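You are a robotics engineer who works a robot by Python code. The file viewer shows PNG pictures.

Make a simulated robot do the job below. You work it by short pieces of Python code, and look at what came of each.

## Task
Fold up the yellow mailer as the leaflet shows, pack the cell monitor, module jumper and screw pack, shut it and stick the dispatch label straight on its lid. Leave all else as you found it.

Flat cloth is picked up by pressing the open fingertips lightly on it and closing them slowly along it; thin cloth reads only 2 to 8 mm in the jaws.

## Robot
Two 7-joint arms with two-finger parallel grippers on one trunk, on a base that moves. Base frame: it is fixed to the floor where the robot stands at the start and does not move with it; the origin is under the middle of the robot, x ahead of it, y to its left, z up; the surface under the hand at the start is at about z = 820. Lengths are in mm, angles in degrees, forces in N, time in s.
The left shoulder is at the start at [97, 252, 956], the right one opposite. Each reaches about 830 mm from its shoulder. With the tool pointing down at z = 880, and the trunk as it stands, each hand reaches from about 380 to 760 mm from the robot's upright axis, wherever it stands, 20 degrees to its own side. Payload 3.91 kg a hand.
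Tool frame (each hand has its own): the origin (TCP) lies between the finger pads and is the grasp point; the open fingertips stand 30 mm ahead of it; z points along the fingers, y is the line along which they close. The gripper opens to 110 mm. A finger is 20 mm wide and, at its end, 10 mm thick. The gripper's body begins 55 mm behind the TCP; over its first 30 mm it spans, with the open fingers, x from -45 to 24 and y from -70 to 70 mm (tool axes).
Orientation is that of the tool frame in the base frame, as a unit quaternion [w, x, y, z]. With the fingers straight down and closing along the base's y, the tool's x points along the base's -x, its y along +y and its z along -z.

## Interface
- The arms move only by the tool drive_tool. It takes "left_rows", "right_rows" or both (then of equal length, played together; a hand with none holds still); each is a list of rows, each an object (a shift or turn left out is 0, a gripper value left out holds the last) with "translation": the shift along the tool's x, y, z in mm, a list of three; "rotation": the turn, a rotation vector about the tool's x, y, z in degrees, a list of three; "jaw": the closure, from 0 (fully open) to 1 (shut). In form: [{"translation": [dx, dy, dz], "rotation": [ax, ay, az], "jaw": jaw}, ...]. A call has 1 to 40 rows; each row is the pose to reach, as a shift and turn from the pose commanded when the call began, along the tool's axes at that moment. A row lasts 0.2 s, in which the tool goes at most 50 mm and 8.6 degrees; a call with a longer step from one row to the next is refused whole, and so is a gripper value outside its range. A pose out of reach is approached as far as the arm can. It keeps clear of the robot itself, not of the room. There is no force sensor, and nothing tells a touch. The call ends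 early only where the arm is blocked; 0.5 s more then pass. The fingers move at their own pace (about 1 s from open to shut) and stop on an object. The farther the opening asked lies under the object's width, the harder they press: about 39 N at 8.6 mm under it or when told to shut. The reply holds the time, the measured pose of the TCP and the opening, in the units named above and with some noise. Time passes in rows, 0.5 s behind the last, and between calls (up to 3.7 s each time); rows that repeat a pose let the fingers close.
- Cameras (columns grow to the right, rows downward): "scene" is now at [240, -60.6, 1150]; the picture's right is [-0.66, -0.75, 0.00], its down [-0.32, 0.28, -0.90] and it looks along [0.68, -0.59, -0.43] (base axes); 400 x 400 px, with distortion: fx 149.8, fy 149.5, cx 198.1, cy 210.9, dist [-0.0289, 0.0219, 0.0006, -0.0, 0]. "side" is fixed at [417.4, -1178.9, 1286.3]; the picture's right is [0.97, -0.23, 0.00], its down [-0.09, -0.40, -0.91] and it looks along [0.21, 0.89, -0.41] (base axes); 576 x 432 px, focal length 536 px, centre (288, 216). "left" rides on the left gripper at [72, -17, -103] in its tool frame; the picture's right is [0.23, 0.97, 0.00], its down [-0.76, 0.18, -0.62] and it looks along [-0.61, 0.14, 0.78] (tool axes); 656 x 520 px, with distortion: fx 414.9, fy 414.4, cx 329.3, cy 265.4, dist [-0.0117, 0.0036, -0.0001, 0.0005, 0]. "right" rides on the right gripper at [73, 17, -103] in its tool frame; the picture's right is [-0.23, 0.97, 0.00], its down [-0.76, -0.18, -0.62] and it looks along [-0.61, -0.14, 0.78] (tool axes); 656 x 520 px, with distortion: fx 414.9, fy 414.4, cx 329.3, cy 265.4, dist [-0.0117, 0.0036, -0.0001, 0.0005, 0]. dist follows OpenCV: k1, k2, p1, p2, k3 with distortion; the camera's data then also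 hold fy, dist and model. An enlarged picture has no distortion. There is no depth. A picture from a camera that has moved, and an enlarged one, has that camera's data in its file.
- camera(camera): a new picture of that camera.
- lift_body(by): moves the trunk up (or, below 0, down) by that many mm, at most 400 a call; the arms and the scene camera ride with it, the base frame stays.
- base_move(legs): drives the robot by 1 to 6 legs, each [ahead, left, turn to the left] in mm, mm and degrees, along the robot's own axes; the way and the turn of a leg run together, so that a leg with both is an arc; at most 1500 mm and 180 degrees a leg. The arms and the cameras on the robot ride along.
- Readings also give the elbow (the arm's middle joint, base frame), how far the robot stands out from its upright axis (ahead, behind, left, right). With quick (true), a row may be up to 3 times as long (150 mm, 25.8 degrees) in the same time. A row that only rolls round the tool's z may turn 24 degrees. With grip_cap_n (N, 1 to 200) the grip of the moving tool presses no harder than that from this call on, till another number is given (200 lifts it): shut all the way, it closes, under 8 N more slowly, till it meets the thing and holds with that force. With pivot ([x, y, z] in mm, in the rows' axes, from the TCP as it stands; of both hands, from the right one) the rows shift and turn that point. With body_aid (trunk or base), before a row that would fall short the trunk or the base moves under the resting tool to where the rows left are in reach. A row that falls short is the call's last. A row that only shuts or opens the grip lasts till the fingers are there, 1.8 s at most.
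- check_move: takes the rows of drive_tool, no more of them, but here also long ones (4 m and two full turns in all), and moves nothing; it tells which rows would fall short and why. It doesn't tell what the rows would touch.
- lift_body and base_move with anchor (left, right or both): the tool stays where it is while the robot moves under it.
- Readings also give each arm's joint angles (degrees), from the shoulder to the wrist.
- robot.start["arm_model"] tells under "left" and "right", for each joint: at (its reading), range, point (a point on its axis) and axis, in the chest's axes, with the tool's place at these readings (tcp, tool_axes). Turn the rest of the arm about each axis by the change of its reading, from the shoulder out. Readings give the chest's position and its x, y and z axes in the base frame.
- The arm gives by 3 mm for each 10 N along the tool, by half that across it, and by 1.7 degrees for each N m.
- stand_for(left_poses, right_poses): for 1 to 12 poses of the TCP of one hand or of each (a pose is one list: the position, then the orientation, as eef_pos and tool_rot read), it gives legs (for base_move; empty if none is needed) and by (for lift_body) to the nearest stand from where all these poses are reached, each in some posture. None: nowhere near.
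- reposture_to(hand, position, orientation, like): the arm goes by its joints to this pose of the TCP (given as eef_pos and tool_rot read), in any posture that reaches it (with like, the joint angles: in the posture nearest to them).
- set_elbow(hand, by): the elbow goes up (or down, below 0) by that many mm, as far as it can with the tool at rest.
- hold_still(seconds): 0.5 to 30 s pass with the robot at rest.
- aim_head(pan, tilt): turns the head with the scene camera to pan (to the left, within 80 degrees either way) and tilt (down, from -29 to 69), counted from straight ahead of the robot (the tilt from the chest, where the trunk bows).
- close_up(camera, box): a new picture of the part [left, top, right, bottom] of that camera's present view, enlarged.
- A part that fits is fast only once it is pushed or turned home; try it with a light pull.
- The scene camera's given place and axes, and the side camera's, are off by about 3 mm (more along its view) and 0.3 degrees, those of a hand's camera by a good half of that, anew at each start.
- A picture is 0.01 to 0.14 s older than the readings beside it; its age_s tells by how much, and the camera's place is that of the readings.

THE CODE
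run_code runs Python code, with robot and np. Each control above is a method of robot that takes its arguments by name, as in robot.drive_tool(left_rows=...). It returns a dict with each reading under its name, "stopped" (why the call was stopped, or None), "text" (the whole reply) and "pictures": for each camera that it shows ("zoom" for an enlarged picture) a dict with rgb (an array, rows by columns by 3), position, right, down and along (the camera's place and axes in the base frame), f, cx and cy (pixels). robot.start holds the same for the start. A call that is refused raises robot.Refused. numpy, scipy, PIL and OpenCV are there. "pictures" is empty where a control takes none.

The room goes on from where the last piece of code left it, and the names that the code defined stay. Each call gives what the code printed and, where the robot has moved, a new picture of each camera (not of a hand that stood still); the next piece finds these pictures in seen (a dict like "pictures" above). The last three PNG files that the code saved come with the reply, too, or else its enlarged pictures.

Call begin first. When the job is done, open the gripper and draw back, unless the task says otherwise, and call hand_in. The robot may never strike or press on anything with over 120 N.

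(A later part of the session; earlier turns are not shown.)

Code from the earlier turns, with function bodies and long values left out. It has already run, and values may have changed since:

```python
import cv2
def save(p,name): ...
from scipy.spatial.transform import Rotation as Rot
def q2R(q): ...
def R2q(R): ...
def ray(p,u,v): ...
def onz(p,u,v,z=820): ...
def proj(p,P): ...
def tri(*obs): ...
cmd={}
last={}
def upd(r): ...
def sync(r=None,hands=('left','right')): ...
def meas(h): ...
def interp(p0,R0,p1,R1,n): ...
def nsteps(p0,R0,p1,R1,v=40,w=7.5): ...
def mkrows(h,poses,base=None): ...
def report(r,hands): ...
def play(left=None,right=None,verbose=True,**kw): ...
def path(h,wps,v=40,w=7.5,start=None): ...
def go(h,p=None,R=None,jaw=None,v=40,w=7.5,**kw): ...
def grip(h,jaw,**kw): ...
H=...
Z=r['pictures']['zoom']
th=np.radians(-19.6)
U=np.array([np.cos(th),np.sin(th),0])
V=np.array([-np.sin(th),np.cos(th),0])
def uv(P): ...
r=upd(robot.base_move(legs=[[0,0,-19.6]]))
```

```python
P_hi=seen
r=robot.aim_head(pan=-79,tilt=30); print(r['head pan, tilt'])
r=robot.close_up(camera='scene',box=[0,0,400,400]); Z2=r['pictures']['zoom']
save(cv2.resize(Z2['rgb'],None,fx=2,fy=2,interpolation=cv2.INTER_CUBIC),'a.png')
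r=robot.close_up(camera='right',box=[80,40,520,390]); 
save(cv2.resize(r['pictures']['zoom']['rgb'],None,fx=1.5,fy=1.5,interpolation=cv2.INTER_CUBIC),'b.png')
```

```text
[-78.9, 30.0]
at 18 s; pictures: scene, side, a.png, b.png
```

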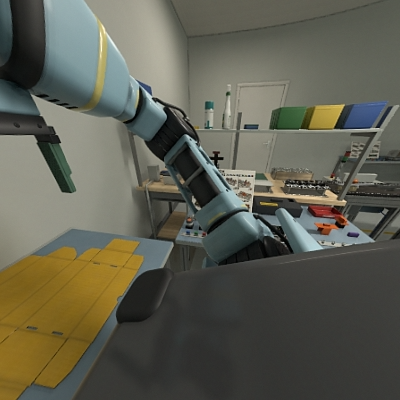

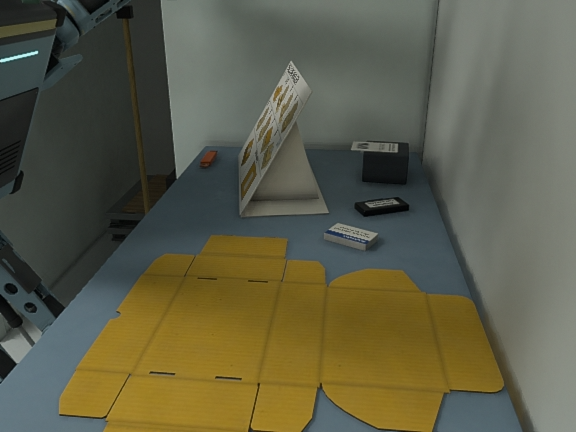

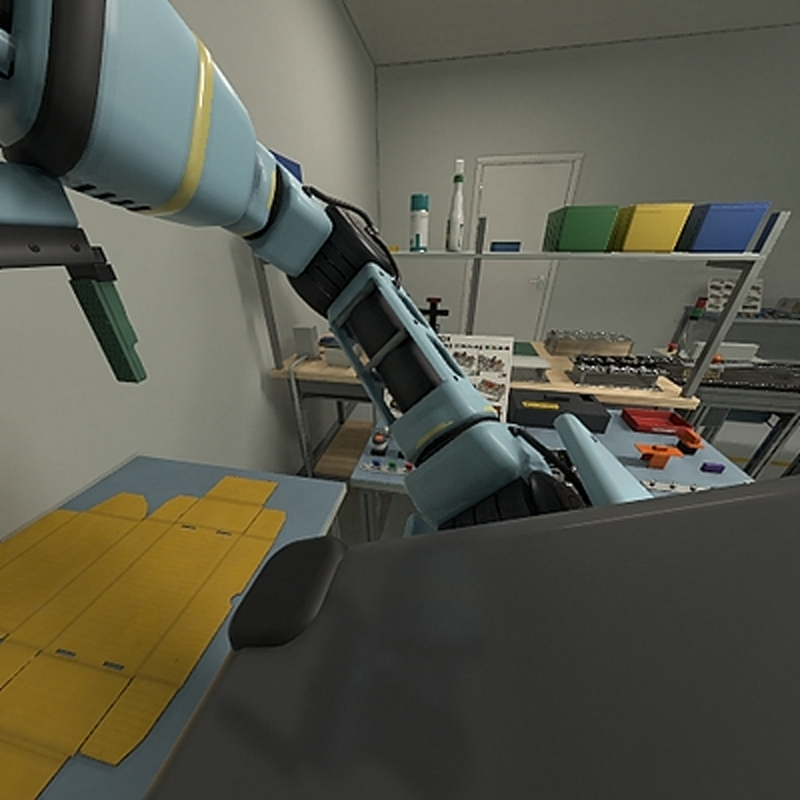

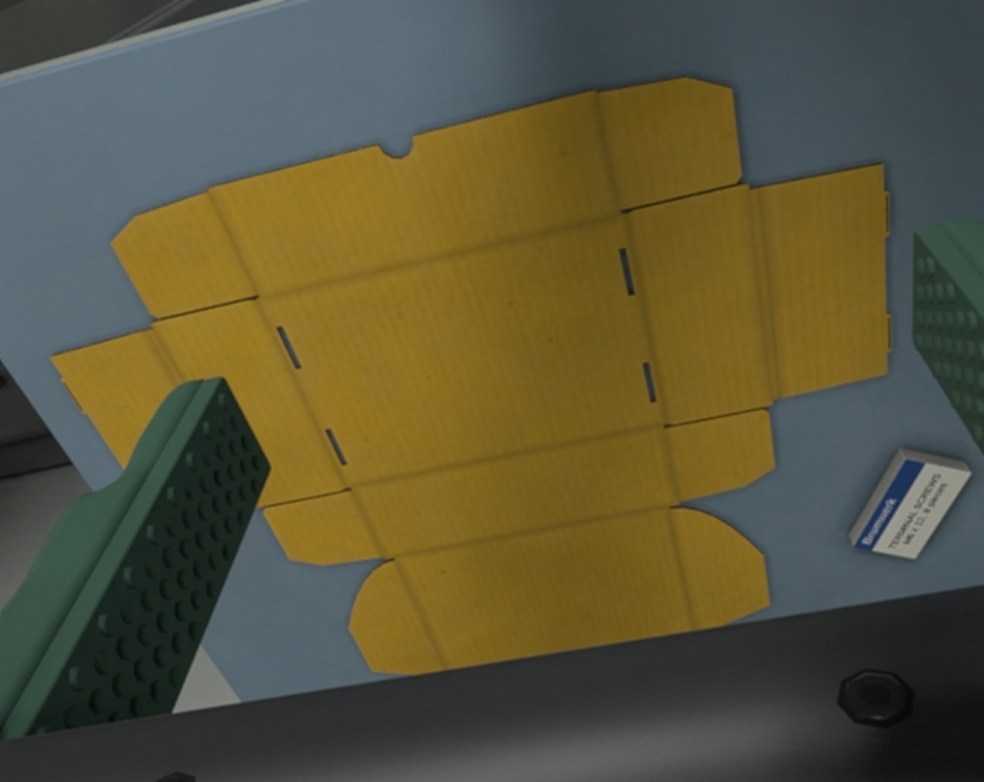

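```python
print(uv(onz(Z2,352/2,480/2)),uv(onz(Z2,347/2,484/2)))
r=robot.aim_head(pan=0,tilt=25)
r=upd(robot.base_move(legs=[[0,-270,0]])); print(r['text']); sync(r)
print(uv(np.array(r['robot x, y, heading'][:2]+[0])))
```

```text
[ 352.4 -663.6  820. ] [ 360.22 -646.59  820.  ]
time_s: 23.1
left_eef_pos: [381.2, -204.3, 1276.5]
left_tool_rot: [-0.003, 0.161, 0.987, -0.003]
left_gripper_width: 109.9
left_joint angles: [151.6, 39.1, -84.2, 92.7, -57.3, 115.3, -116.1]
left_elbow: [322.8, 61.9, 1319.2]
right_eef_pos: [192.2, -582.3, 1286.2]
right_tool_rot: [0.001, 0.171, 0.985, 0.0]
right_gripper_width: 110.0
right_joint angles: [156.0, 42.2, -83.5, 100.4, -51.0, 115.1, -111.0]
right_elbow: [1.6, -771.0, 1329.9]
trunk travel left (down, up): [-415.0, 99.0]
robot x, y, heading: [-91.0, -256.5, -19.8]
stands out: [478.0, 285.0, 508.0, 524.0]
chest position: [-53.4, -270.6, 1160.2]
chest axes: [[0.8516, -0.3047, -0.4265], [0.3371, 0.9415, 0.0007], [0.4014, -0.1443, 0.9045]]
head pan, tilt: [0.0, 25.1]
[   0.32 -272.16    0.  ]
at 23 s; pictures: scene, right, left, side
```

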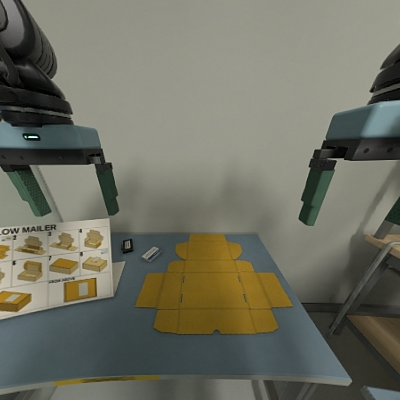

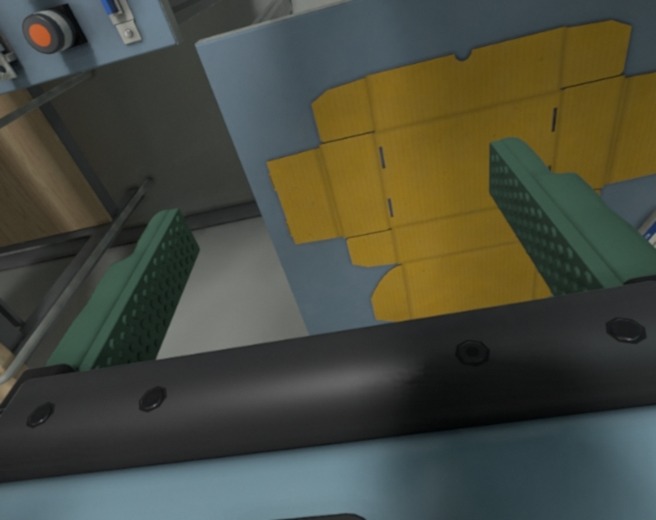

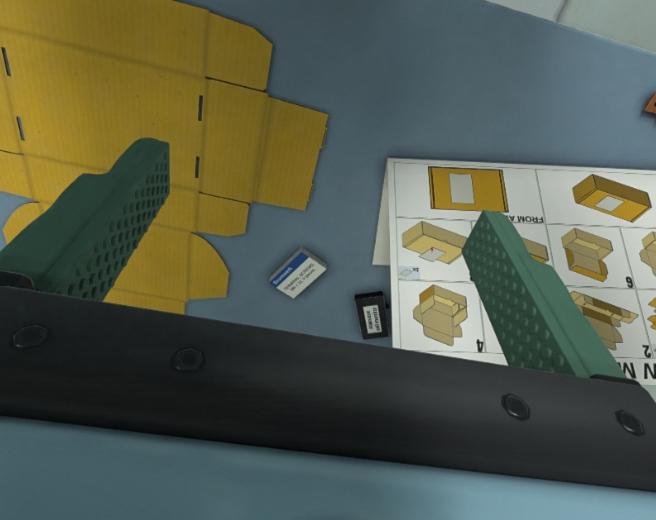

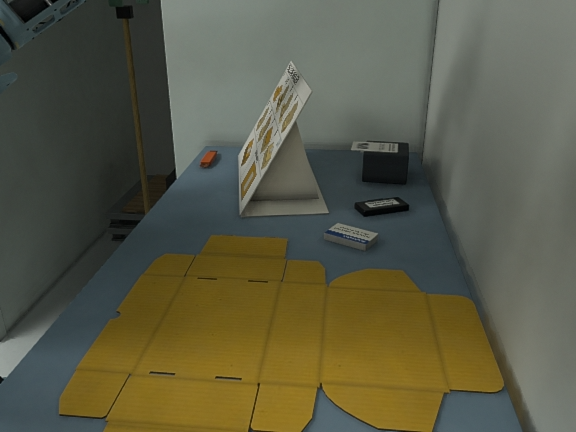

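```python
RT=np.array([U,V,[0,0,1.]])   # base -> table
def TP(p):
    q=dict(p)
    if q.get('T'): return q
    for k in('position','right','down','along'): q[k]=RT@np.array(p[k],float)
    q['T']=True; return q
def meas(h): return RT@np.array(last[h+'_eef_pos'],float),RT@q2R(last[h+'_tool_rot'])
def sync(r=None,hands=('left','right')):
    if r is not None: upd(r)
    for h in hands: cmd[h]=meas(h)
sync()
def cam(c):
    r=robot.camera(camera=c); return TP(list(r['pictures'].values())[0])
def zoom(c,box):
    r=robot.close_up(camera=c,box=[int(round(x)) for x in box]); return TP(r['pictures']['zoom'])
def zoomat(c,P,half,ref=None):
    ref=ref or cam(c); x,y=proj(ref,P)[0]; h,w=ref['rgb'].shape[:2]
    hx=half; hy=half*h/w
    x=np.clip(x,hx,w-hx); y=np.clip(y,hy,h-hy)
    return zoom(c,[x-hx,y-hy,x+hx,y+hy])
def ortho(p,u0,u1,v0,v1,z=823,s=1.5,grid=50):
    # picture: up = +u, left = +v
    Hh=int((u1-u0)*s);W=int((v1-v0)*s)
    vv,uu=np.meshgrid(v1-np.arange(W)/s,u1-np.arange(Hh)/s)
    P=np.stack([uu.ravel(),vv.ravel(),np.full(uu.size,z)],1)-p['position']
    c=np.stack([P@p['right'],P@p['down'],P@p['along']],1)
    x=c[:,0]/c[:,2];y=c[:,1]/c[:,2]
    if p.get('dist') is not None:
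        k1,k2,p1,p2,k3=p['dist'];r2=x*x+y*y;f=1+k1*r2+k2*r2*r2
        x,y=x*f+2*p1*x*y+p2*(r2+2*x*x),y*f+p1*(r2+2*y*y)+2*p2*x*y
    mx=(p['f']*x+p['cx']).reshape(Hh,W).astype(np.float32);my=(p.get('fy',p['f'])*y+p['cy']).reshape(Hh,W).astype(np.float32)
    im=cv2.remap(p['rgb'],mx,my,cv2.INTER_CUBIC)
    im=np.clip(255*(im/255.)**0.75,0,255).astype(np.uint8).copy()
    if grid:
        for u in np.arange(np.ceil(u0/grid)*grid,u1,grid):
            y=int(round((u1-u)*s)); cv2.putText(im,str(int(u)),(2,y-2),0,0.4,(255,0,0),1)
            for v in np.arange(np.ceil(v0/grid)*grid,v1,grid):
                x=int(round((v1-v)*s)); cv2.drawMarker(im,(x,y),(255,0,0),cv2.MARKER_CROSS,7,1)
        for v in np.arange(np.ceil(v0/grid)*grid,v1,grid):
            x=int(round((v1-v)*s)); cv2.putText(im,str(int(v)),(x-12,12),0,0.4,(255,0,0),1)
    return im
L=cam('left');Rr=cam('right');Sd=cam('side')
save(ortho(L,400,1020,-650,0),'a.png');save(ortho(Rr,400,1020,-650,0),'b.png');save(ortho(Sd,400,1020,-650,0),'c.png')
print(cmd)
```

```text
{'left': (array([ 427.65,  -64.59, 1276.5 ]), array([[-1.  , -0.02, -0.  ],
       [-0.02,  1.  , -0.01],
       [ 0.  , -0.01, -1.  ]])), 'right': (array([ 376.4 , -484.09, 1286.2 ]), array([[-1.,  0.,  0.],
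       [ 0.,  1.,  0.],
       [-0.,  0., -1.]]))}
at 23 s; pictures: a.png, b.png, c.png
```

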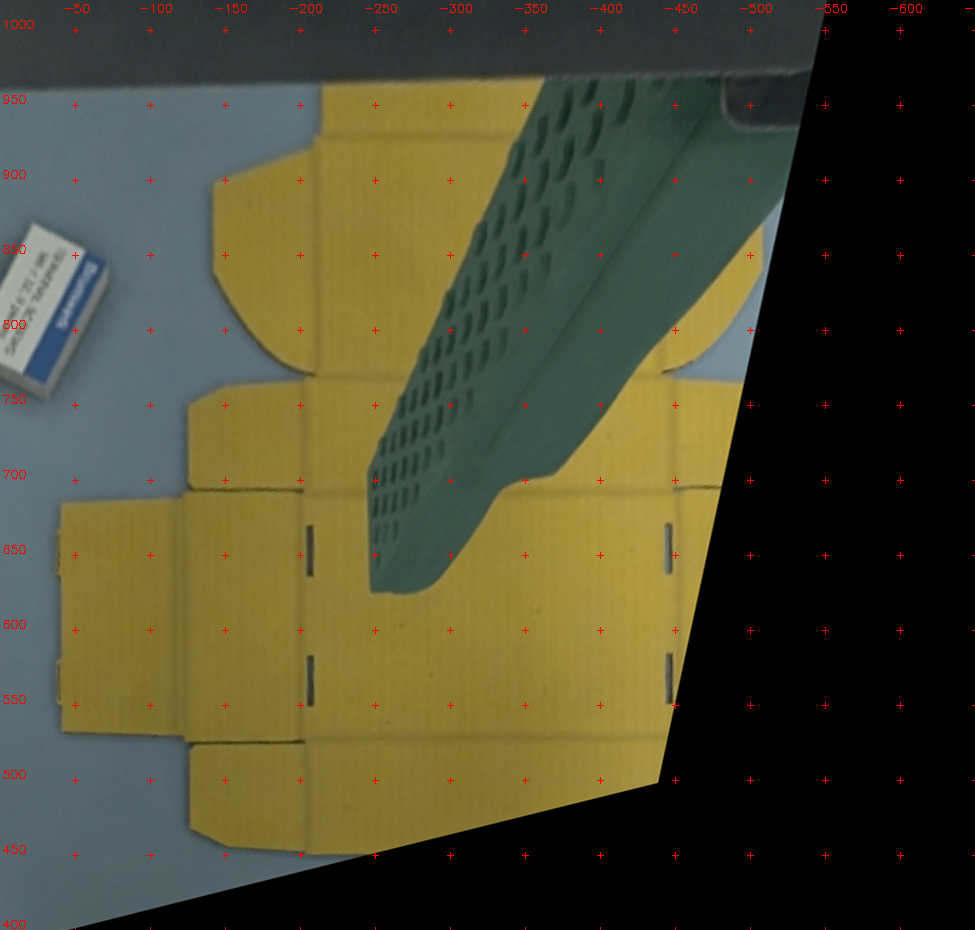

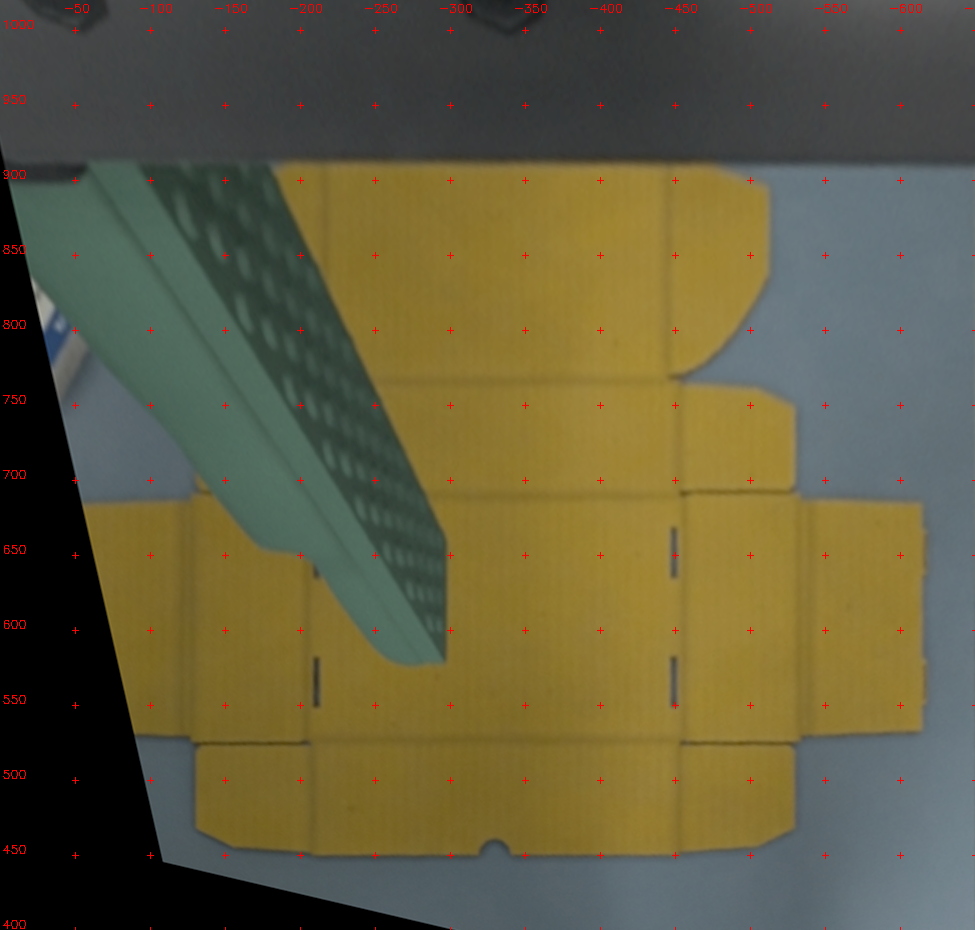

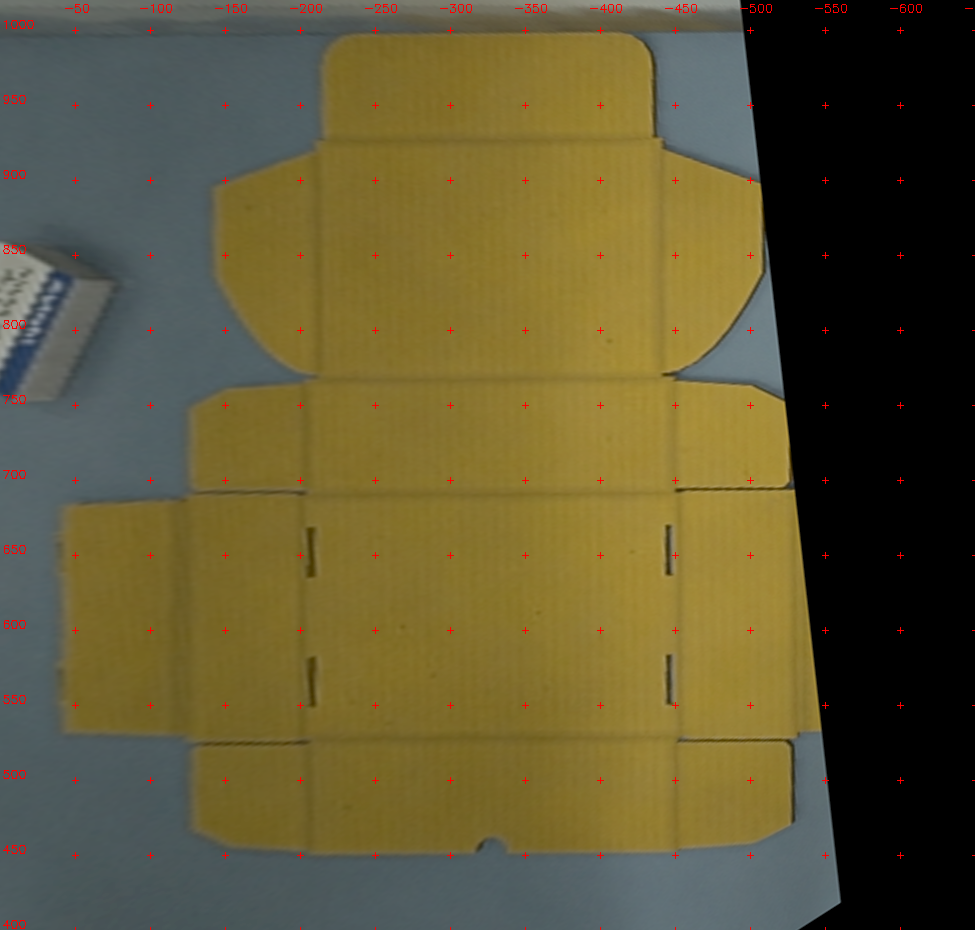

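```python
def big(p,name,f=1.5,g=0.75):
    im=cv2.resize(p['rgb'],None,fx=f,fy=f,interpolation=cv2.INTER_CUBIC)
    save(np.clip(255*(im/255.)**g,0,255).astype(np.uint8),name)
big(zoom('side',[45,350,155,432]),'a.png')
big(zoom('side',[400,345,516,432]),'b.png')
big(zoomat('scene',[480,-330,820],75),'c.png',2.2)
```

```text
at 23 s; pictures: a.png, b.png, c.png
```

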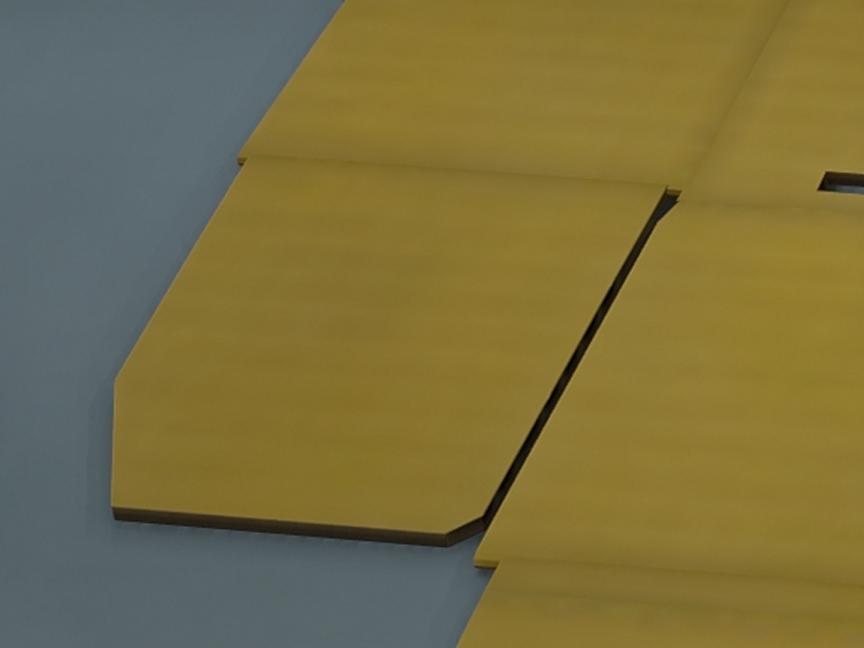

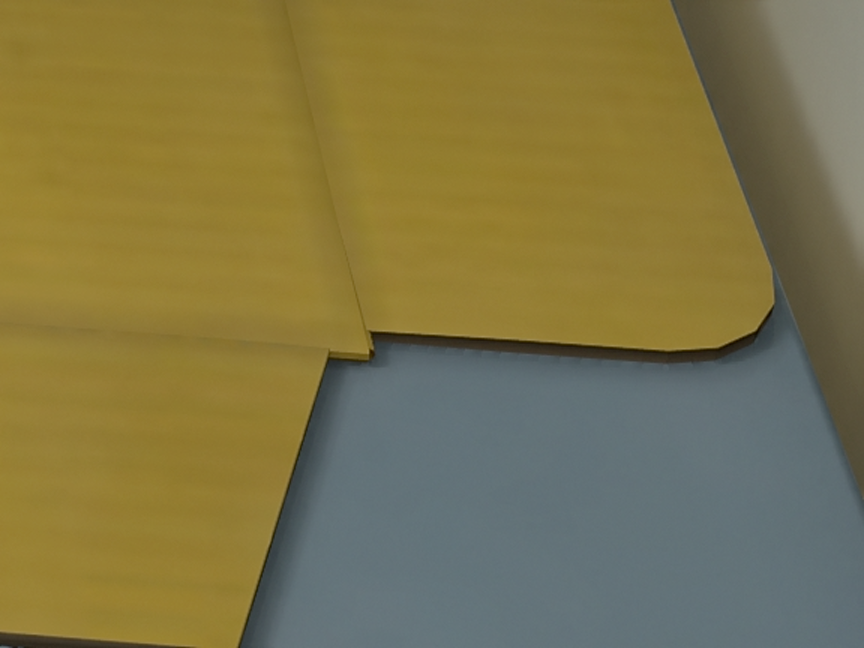

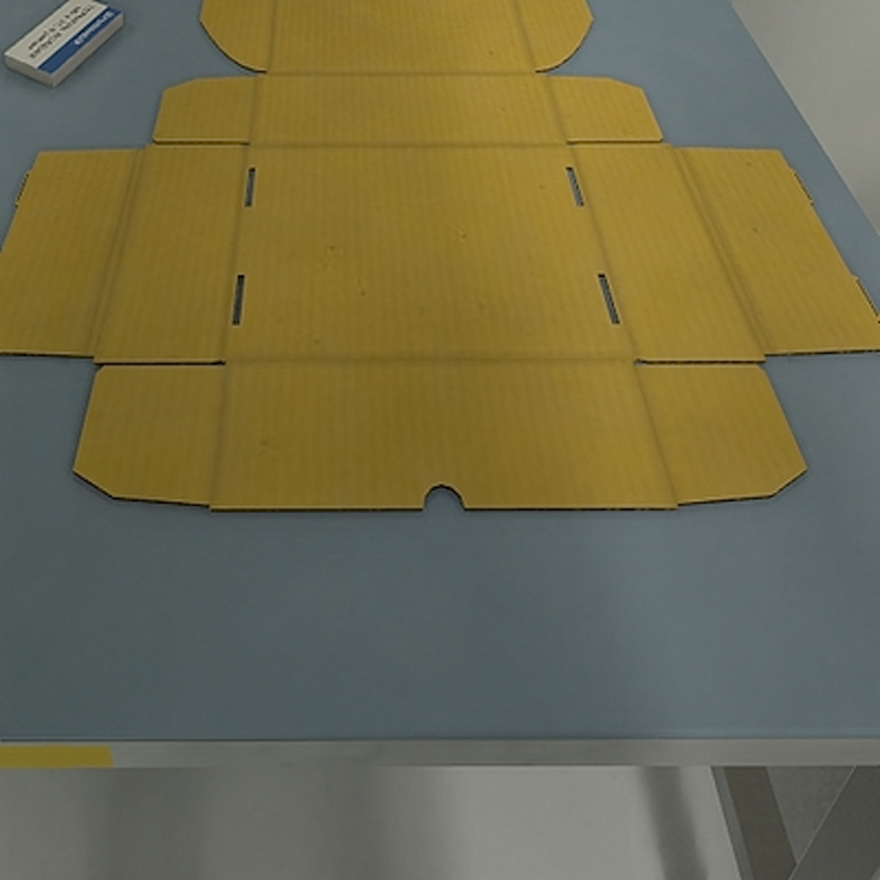

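```python
AM=robot.start['arm_model']
def chest():
    C=np.array(last['chest axes'],float)
    # rows or columns? decide by elbow check
    return RT@np.array(last['chest position'],float), RT@C.T
def rodr(a,t):
    K=np.array([[0,-a[2],a[1]],[a[2],0,-a[0]],[-a[1],a[0],0]]); return np.eye(3)+np.sin(t)*K+(1-np.cos(t))*K@K
KM={h:dict(at=np.array(AM[h]['at']),pt=np.array(AM[h]['point']),ax=np.array(AM[h]['axis'])/np.linalg.norm(AM[h]['axis'],axis=1)[:,None],tcp=np.array(AM[h]['tcp']),R=np.array(AM[h]['tool_axes']).T,rng=np.array(AM[h]['range'])) for h in('left','right')}
def fk(h,q,ch=None,full=False):
    m=KM[h]; cp,cR=ch or chest(); R=cR.copy(); t=cp.copy(); pts=[];axs=[]
    for i in range(7):
        pts.append(R@m['pt'][i]+t); axs.append(R@m['ax'][i])
        Ri=rodr(m['ax'][i],np.radians(q[i]-m['at'][i]))
        t=t+R@(m['pt'][i]-Ri@m['pt'][i]); R=R@Ri
    p=R@m['tcp']+t; Rt=R@m['R']
    return (p,Rt,np.array(pts),np.array(axs)) if full else (p,Rt)
for h in('left','right'):
    p,R,pts,axs=fk(h,last[h+'_joint angles'],full=True); print(p,meas(h)[0],np.abs(R-meas(h)[1]).max(),pts[3],RT@last[h+'_elbow']); print(pts)
def ik(h,p,R,q0,ch=None,it=60,margin=3):
    m=KM[h]; q=np.array(q0,float); lo=m['rng'][:,0]+margin; hi=m['rng'][:,1]-margin; ch=ch or chest()
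    q=np.clip(q,lo,hi)
    for k in range(it):
        pc,Rc,pts,axs=fk(h,q,ch,True)
        e=np.r_[p-pc,200*Rot.from_matrix(R@Rc.T).as_rotvec()]
        if np.linalg.norm(e)<0.3: break
        J=np.vstack([np.cross(axs,pc-pts).T,200*axs.T])
        if np.linalg.norm(e)>80: e*=80/np.linalg.norm(e)
        free=np.ones(7)
        for _ in range(3):
            Jf=J*free; dq=np.degrees(Jf.T@np.linalg.solve(Jf@Jf.T+100*np.eye(6),e))
            blk=((q<=lo+1e-6)&(dq<0))|((q>=hi-1e-6)&(dq>0))
            if not blk.any(): break
            free[blk]=0
        q=np.clip(q+dq,lo,hi)
    pc,Rc=fk(h,q,ch)
    return q,np.linalg.norm(np.r_[p-pc,200*Rot.from_matrix(R@Rc.T).as_rotvec()])
def ori(z,x=None,y=None):
    z=np.array(z,float);z/=np.linalg.norm(z)
    if x is not None:
        x=np.array(x,float);x-=z*(x@z);x/=np.linalg.norm(x);y=np.cross(z,x)
    else:
        y=np.array(y,float);y-=z*(y@z);y/=np.linalg.norm(y);x=np.cross(y,z)
    return np.stack([x,y,z],1)
DOWN=ori([0,0,-1],x=[-1,0,0])
def Rz(a): return rodr(np.array([0,0,1.]),np.radians(a))
def Ru(a): return rodr(np.array([1.,0,0]),np.radians(a))
def Rv(a): return rodr(np.array([0,1.,0]),np.radians(a))
r=play(left=path('left',[([560,-170,1000],DOWN,0)]),right=path('right',[([560,-450,960],DOWN,0)]))
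```

```text
[ 426.35  -64.48 1275.4 ] [ 427.65  -64.59 1276.5 ] 0.001207127637373618 [ 280.71  165.46 1318.66] [ 283.33  166.6  1319.2 ]
[[  58.87  -90.86 1151.8 ]
 [  59.    -20.85 1151.85]
 [ 121.49   41.98 1197.79]
 [ 280.71  165.46 1318.66]
 [ 340.79  104.39 1375.44]
 [ 427.26  -63.17 1465.43]
 [ 427.    -63.59 1410.4 ]]
[ 376.28 -482.92 1285.96] [ 376.4  -484.09 1286.2 ] 0.0016531965544613779 [ 257.46 -726.85 1327.95] [ 260.14 -725.79 1329.9 ]
[[  58.24 -454.87 1151.54]
 [  58.12 -524.87 1151.49]
 [ 114.04 -592.06 1199.72]
 [ 257.46 -726.85 1327.95]
 [ 308.29 -659.73 1386.91]
 [ 376.14 -483.34 1475.9 ]
 [ 376.17 -483.21 1420.99]]
EXTRA ["left joints allow a turn about the tool's z of: [50.0, -300.0]", "right joints allow a turn about the tool's z of: [300.0, -40.0]"]
left pos [ 557.74 -169.1  1003.4 ] err [-2.26  0.9   3.4 ] ang 0.2 w 109.9 j [126.4, 22.4, -98.1, 82.3, -79.8, 87.3, -121.0]
right pos [ 558.92 -444.57  960.  ] err [-1.08  5.43  0.  ] ang 0.2 w 110.0 j [123.3, 32.1, -100.5, 87.2, -83.3, 83.8, -125.9]
at 26 s; pictures: scene, right, left, side
```

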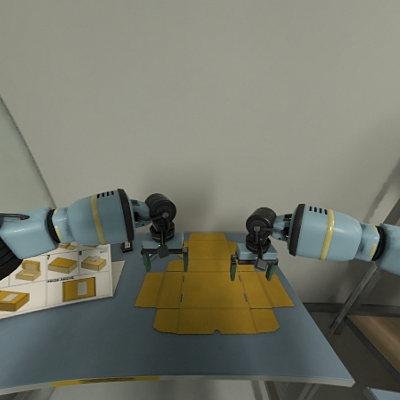

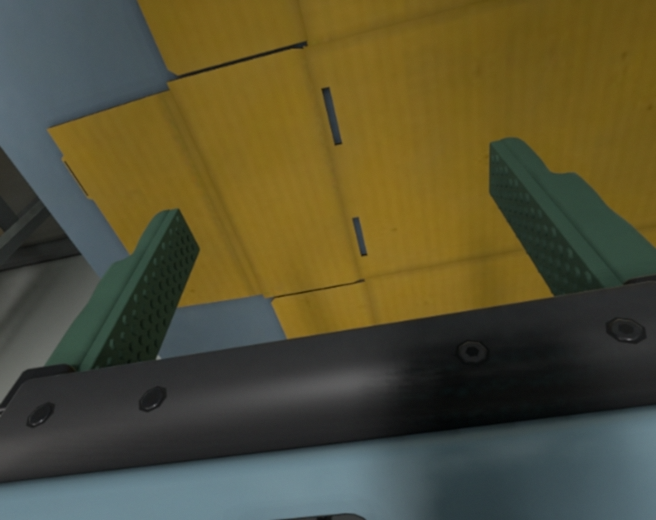

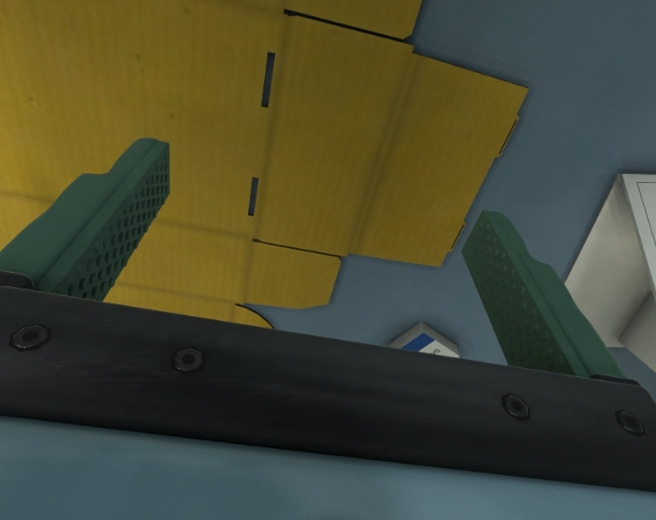

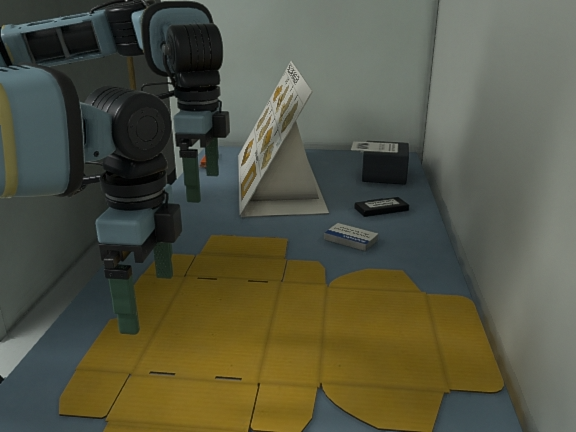

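```python
for i in range(4):
    upd(robot.hold_still(seconds=0.5)); print(meas('left')[0],meas('right')[0],last['chest position'],last['robot x, y, heading'])
sync()
r=play(left=path('left',[([560,-170,1000],DOWN,0)]),right=path('right',[([560,-450,960],DOWN,0)]))
big(zoom('side',[60,190,260,340]),'a.png')
big(zoom('side',[150,100,290,205]),'b.png')
big(zoom('scene',[220,205,300,285]),'c.png',2.2)
```

```text
[ 557.72 -169.32 1003.2 ] [ 558.92 -444.89  959.5 ] [-51.2, -270.3, 1155.2] [-90.9, -256.3, -19.8]
[ 557.78 -169.2  1003.3 ] [ 559.02 -444.85  959.7 ] [-51.1, -270.3, 1155.2] [-90.9, -256.3, -19.8]
[ 557.87 -169.16 1003.3 ] [ 559.05 -444.95  959.7 ] [-51.1, -270.3, 1155.2] [-90.9, -256.3, -19.8]
[ 557.87 -169.16 1003.3 ] [ 559.02 -444.85  959.7 ] [-51.1, -270.3, 1155.2] [-90.9, -256.3, -19.8]
EXTRA ["left joints allow a turn about the tool's z of: [50.0, -300.0]", "right joints allow a turn about the tool's z of: [300.0, -40.0]"]
left pos [ 560.91 -169.35  998.1 ] err [ 0.91  0.65 -1.9 ] ang 0.2 w 109.9 j [125.9, 22.3, -98.2, 81.8, -80.1, 87.0, -121.3]
right pos [ 561.01 -451.04  960.5 ] err [ 1.01 -1.04  0.5 ] ang 0.2 w 110.0 j [123.3, 32.7, -100.4, 86.9, -83.4, 83.9, -126.6]
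at 28 s; pictures: scene, right, left, side, a.png, b.png, c.png
```

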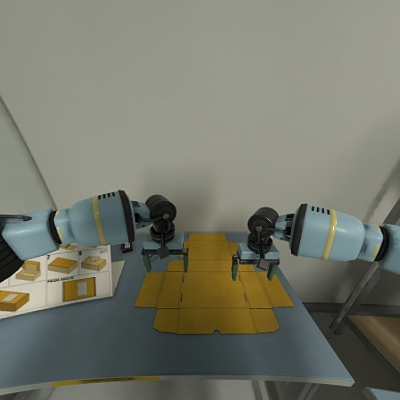

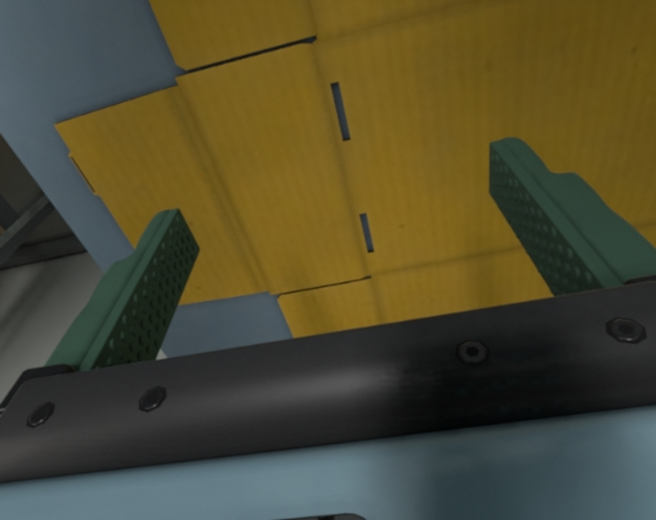

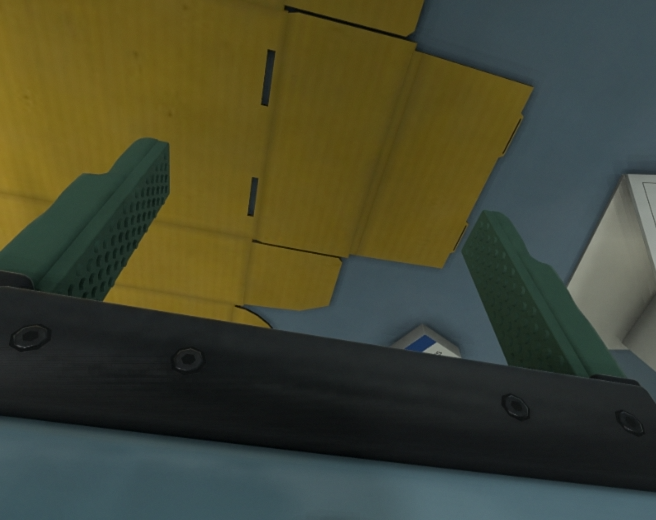

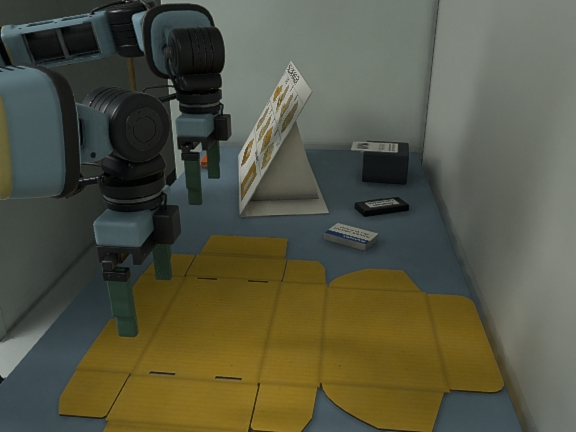

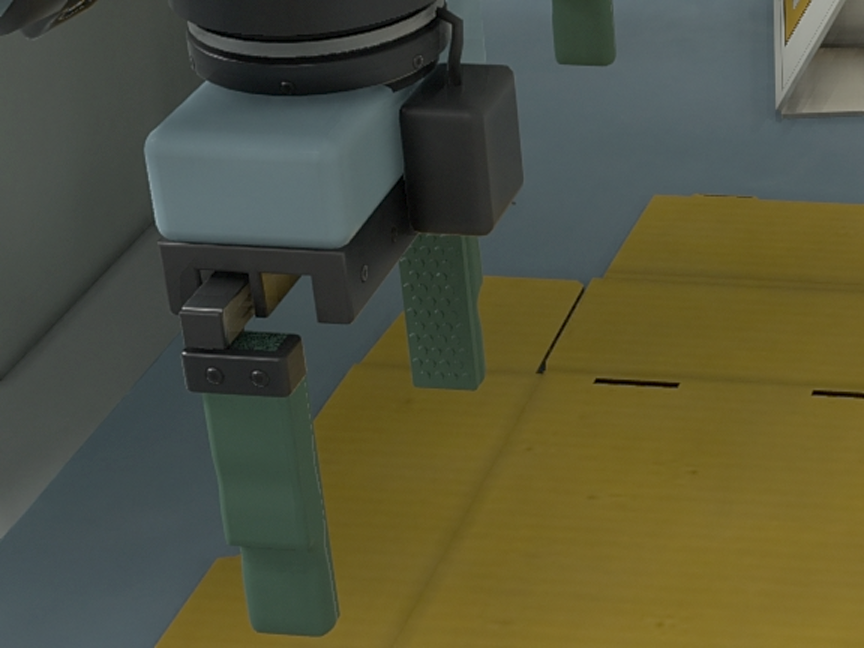

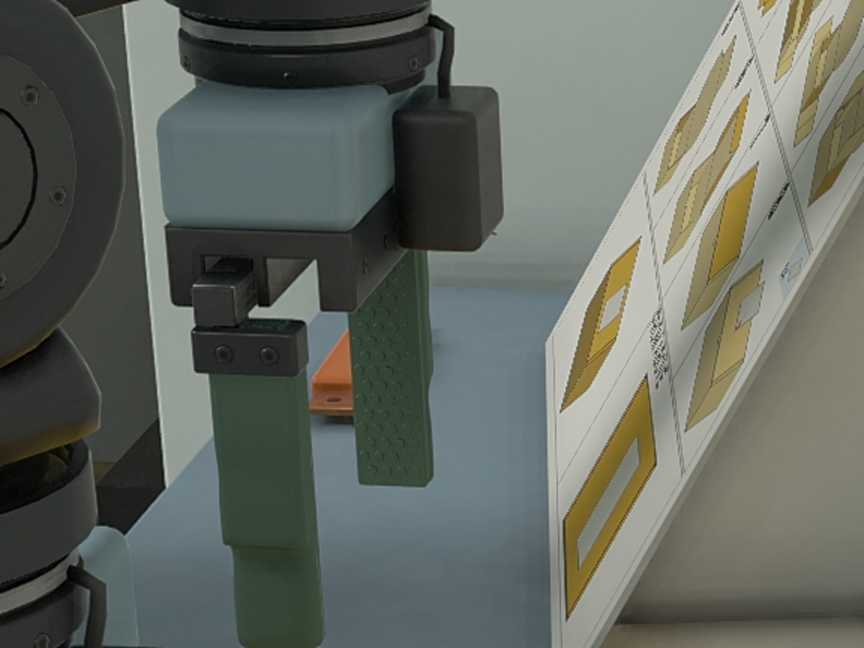

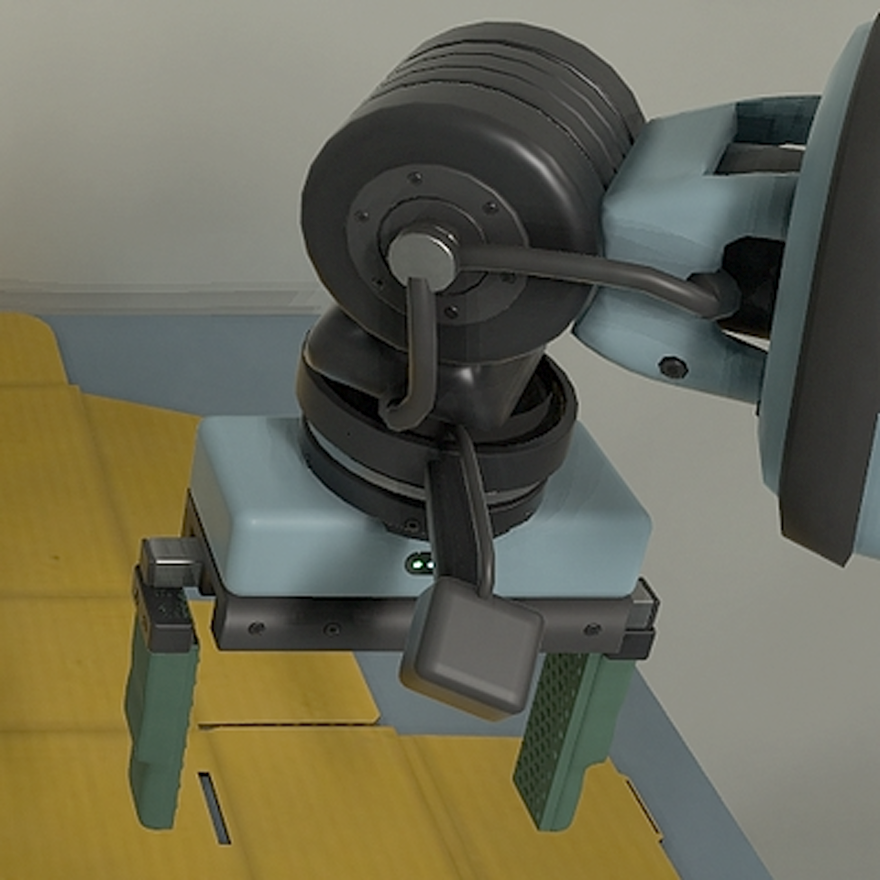

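```python
_play=play
def play(left=None,right=None,verbose=True,**kw):
    T={h:list(x) for h,x in (('left',left),('right',right)) if x}
    n=max(len(x) for x in T.values())
    for h in T: T[h]+= [T[h][-1]]*(n-len(T[h]))
    for i in range(0,n,40):
        args={h+'_rows':mkrows(h,T[h][i:i+40]) for h in T}
        r=upd(robot.drive_tool(**args,**kw))
        extra=[l for l in r['text'].split('\n') if not l.startswith(('time_s','left_','right_','trunk travel','robot x','stands out','chest','head pan','left joints allow','right joints allow'))]
        bad=r['stopped'] or any(('short' in l or 'block' in l) for l in extra)
        if extra: print('EXTRA',extra)
        if bad:
            print('STOPPED',r['stopped']); 
            for h in T: print(h,'wanted',T[h][min(i+39,n-1)][0])
            sync(r,list(T)); report(r,T); r['bad']=True; return r
        for h in T: cmd[h]=(np.array(T[h][min(i+39,n-1)][0],float),T[h][min(i+39,n-1)][1])
    if verbose: report(r,T)
    r['bad']=False
    return r
def err(h): return meas(h)[0]-cmd[h][0]
for d in [(0,0,0),(0,0,0),(0,0,-5),(0,0,-5),(0,0,5),(5,0,0),(5,0,0),(-5,0,0),(0,5,0),(0,-5,0),(0,0,-40),(0,0,0),(-40,0,0),(0,0,0)]:
    play(left=path('left',[(cmd['left'][0]+d,)]),right=path('right',[(cmd['right'][0]+d,)]),verbose=False)
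    print(d,err('left'),err('right'),last['chest position'])
```

```text
(0, 0, 0) [ 0.85  0.52 -1.7 ] [ 0.6  -1.08  0.7 ] [-51.2, -270.4, 1155.2]
(0, 0, 0) [ 0.82  0.61 -1.6 ] [ 0.6  -1.08  0.7 ] [-51.1, -270.3, 1155.2]
(0, 0, -5) [ 0.79  0.39 -2.  ] [ 0.96 -1.8  -0.2 ] [-51.0, -270.4, 1155.2]
(0, 0, -5) [-0.19  0.15 -3.  ] [ 0.14 -1.88  2.5 ] [-51.1, -270.3, 1155.2]
(0, 0, 5) [ 0.24  1.04 -3.1 ] [ 0.56 -2.48  1.8 ] [-51.2, -270.3, 1155.2]
(5, 0, 0) [ 1.35  0.57 -3.7 ] [ 0.56 -2.18  2.  ] [-50.9, -270.3, 1155.2]
(5, 0, 0) [ 1.07  0.12 -3.2 ] [ 0.53 -2.43  3.1 ] [-51.2, -270.3, 1155.2]
(-5, 0, 0) [ 0.9  -0.55 -2.1 ] [ 0.47 -2.85  1.2 ] [-51.4, -270.2, 1155.2]
(0, 5, 0) [ 1.56  0.95 -2.8 ] [ 1.78 -3.46  1.9 ] [-51.1, -270.2, 1155.2]
(0, -5, 0) [ 0.88  0.4  -2.6 ] [ 1.08 -3.06  0.9 ] [-51.2, -270.4, 1155.2]
(0, 0, -40) [ 1.05 -1.56 -3.4 ] [ 3.16 -1.15  3.5 ] [-50.9, -270.4, 1155.2]
(0, 0, 0) [ 0.83 -1.53 -3.8 ] [ 2.69 -1.32  3.1 ] [-50.8, -270.4, 1155.2]
(-40, 0, 0) [-1.15  0.08 -1.7 ] [ 1.71 -1.9   2.6 ] [-50.8, -270.4, 1154.7]
(0, 0, 0) [-1.02  0.02 -1.6 ] [ 1.84 -1.96  2.8 ] [-50.8, -270.4, 1154.7]
at 36 s; pictures: scene, right, left, side
```

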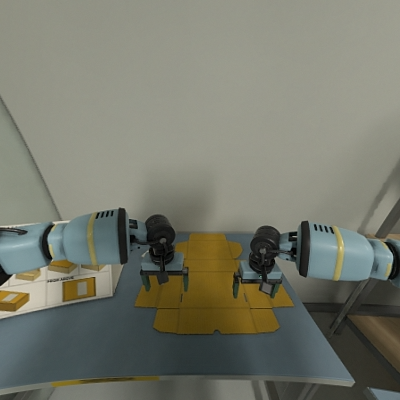

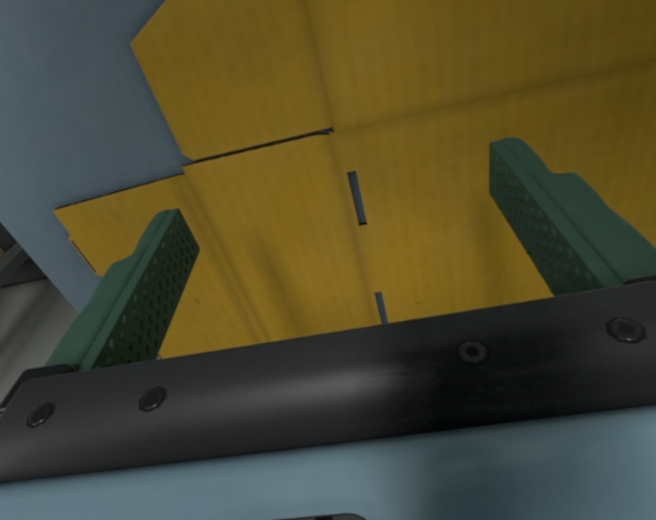

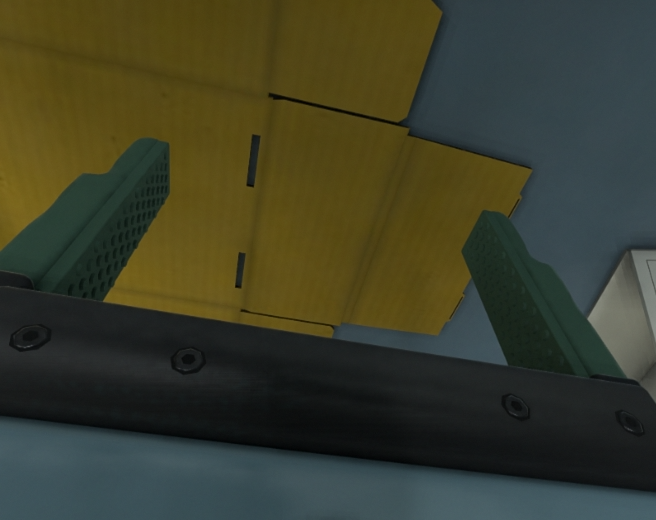

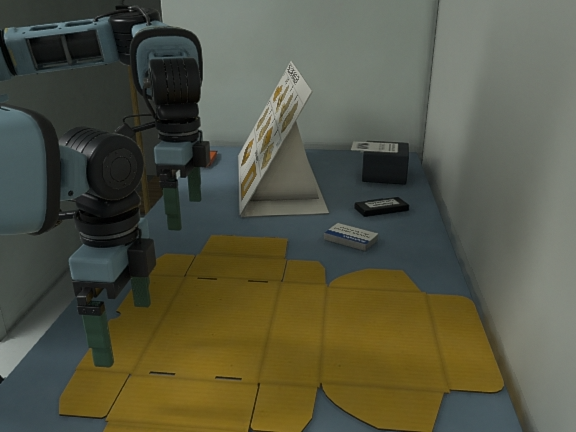

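```python
cmd['left']=(cmd['left'][0]+np.array([0.6,0.1,-2.6]),cmd['left'][1])
cmd['right']=(cmd['right'][0]+np.array([1.3,-2.2,2.0]),cmd['right'][1])
def both(lp=None,rp=None,lR=None,rR=None,lj=None,rj=None,v=40,w=7.5,**kw):
    T={}
    for h,p,R,j in(('left',lp,lR,lj),('right',rp,rR,rj)):
        if p is None and R is None and j is None: continue
        T[h]=(np.array(p,float) if p is not None else cmd[h][0], R if R is not None else cmd[h][1], j)
    n=max(nsteps(*cmd[h],T[h][0],T[h][1],v,w) for h in T)
    return play(**{h:[(p,R,T[h][2]) for p,R in interp(*cmd[h],T[h][0],T[h][1],n)] for h in T},**kw)
both(lj=1,rj=1)
both([610,-230,870],[610,-425,870],DOWN,DOWN)
for z in [860,856,854,852,850]:
    both([610,-230,z],[610,-425,z],verbose=False); print(z,meas('left')[0],meas('right')[0])
```

```text
left pos [ 523.79 -170.05  953.6 ] err [-1.81 -0.15  1.2 ] ang 0.2 w 0.0 j [123.5, 25.4, -100.8, 92.2, -83.4, 82.1, -114.2]
right pos [ 526.99 -451.48  918.1 ] err [0.69 0.72 1.1 ] ang 0.2 w 0.0 j [120.6, 35.9, -103.1, 95.6, -87.0, 79.5, -121.0]
left pos [ 610.85 -230.02  868.3 ] err [ 0.85 -0.02 -1.7 ] ang 0.2 w 0.0 j [112.4, 5.2, -101.8, 55.0, -85.7, 78.2, -130.3]
right pos [ 610.54 -426.19  869.6 ] err [ 0.54 -1.19 -0.4 ] ang 0.3 w 0.0 j [113.5, 21.6, -102.1, 67.4, -86.8, 77.3, -134.4]
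860 [ 611.51 -231.27  859.7 ] [ 609.9  -425.57  858.7 ]
856 [ 611.18 -230.33  856.  ] [ 610.76 -424.41  856.1 ]
854 [ 611.78 -229.05  853.5 ] [ 611.2  -425.95  852.9 ]
852 [ 611.69 -229.08  853.5 ] [ 610.69 -425.71  852.7 ]
850 [ 611.69 -229.08  853.4 ] [ 610.6  -425.74  852.7 ]
at 42 s; pictures: scene, right, left, side
```

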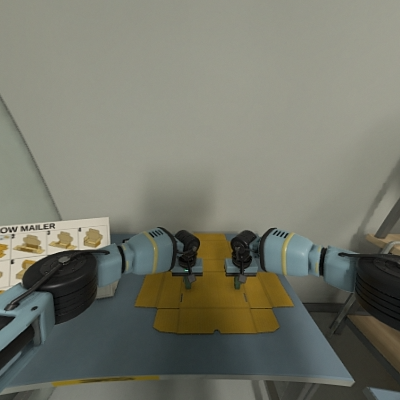

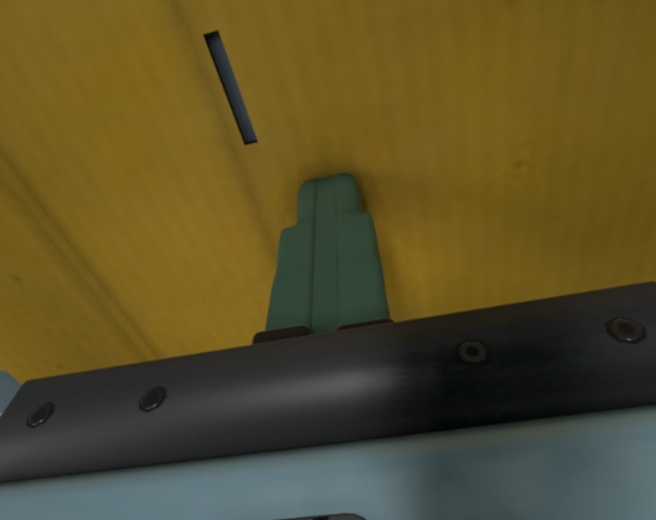

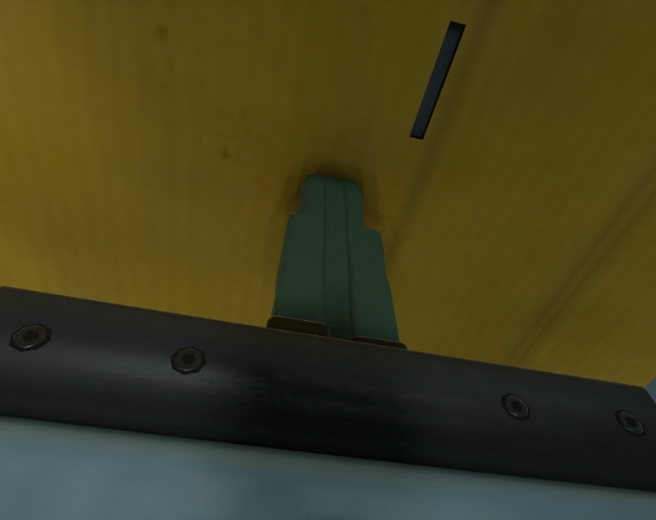

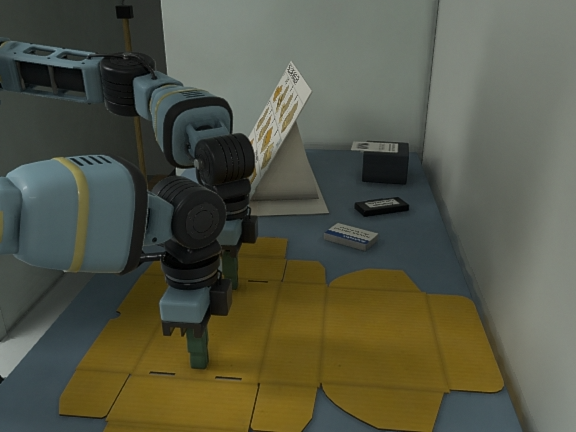

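```python
both([610-115,-230+30,850],[610-115,-425+30,849.5],v=12)
both(None,[495,-395,900])
Sd=cam('side');Sc=zoomat('scene',[560,-300,820],110)
save(ortho(Sd,300,920,-650,50),'a.png');save(ortho(Sc,300,920,-650,50),'b.png')
```

```text
left pos [ 495.74 -201.27  852.  ] err [ 0.74 -1.27  2.  ] ang 0.4 w 0.0 j [114.2, 21.1, -106.1, 93.6, -92.7, 73.3, -106.8]
right pos [ 494.25 -394.14  853.6 ] err [-0.75  0.86  4.1 ] ang 0.2 w 0.0 j [114.0, 29.0, -105.7, 98.1, -94.1, 73.8, -110.2]
right pos [ 493.76 -394.85  898.5 ] err [-1.24  0.15 -1.5 ] ang 0.2 w 0.0 j [117.9, 30.3, -102.9, 100.4, -90.2, 78.1, -110.2]
at 45 s; pictures: scene, right, left, side, a.png, b.png
```

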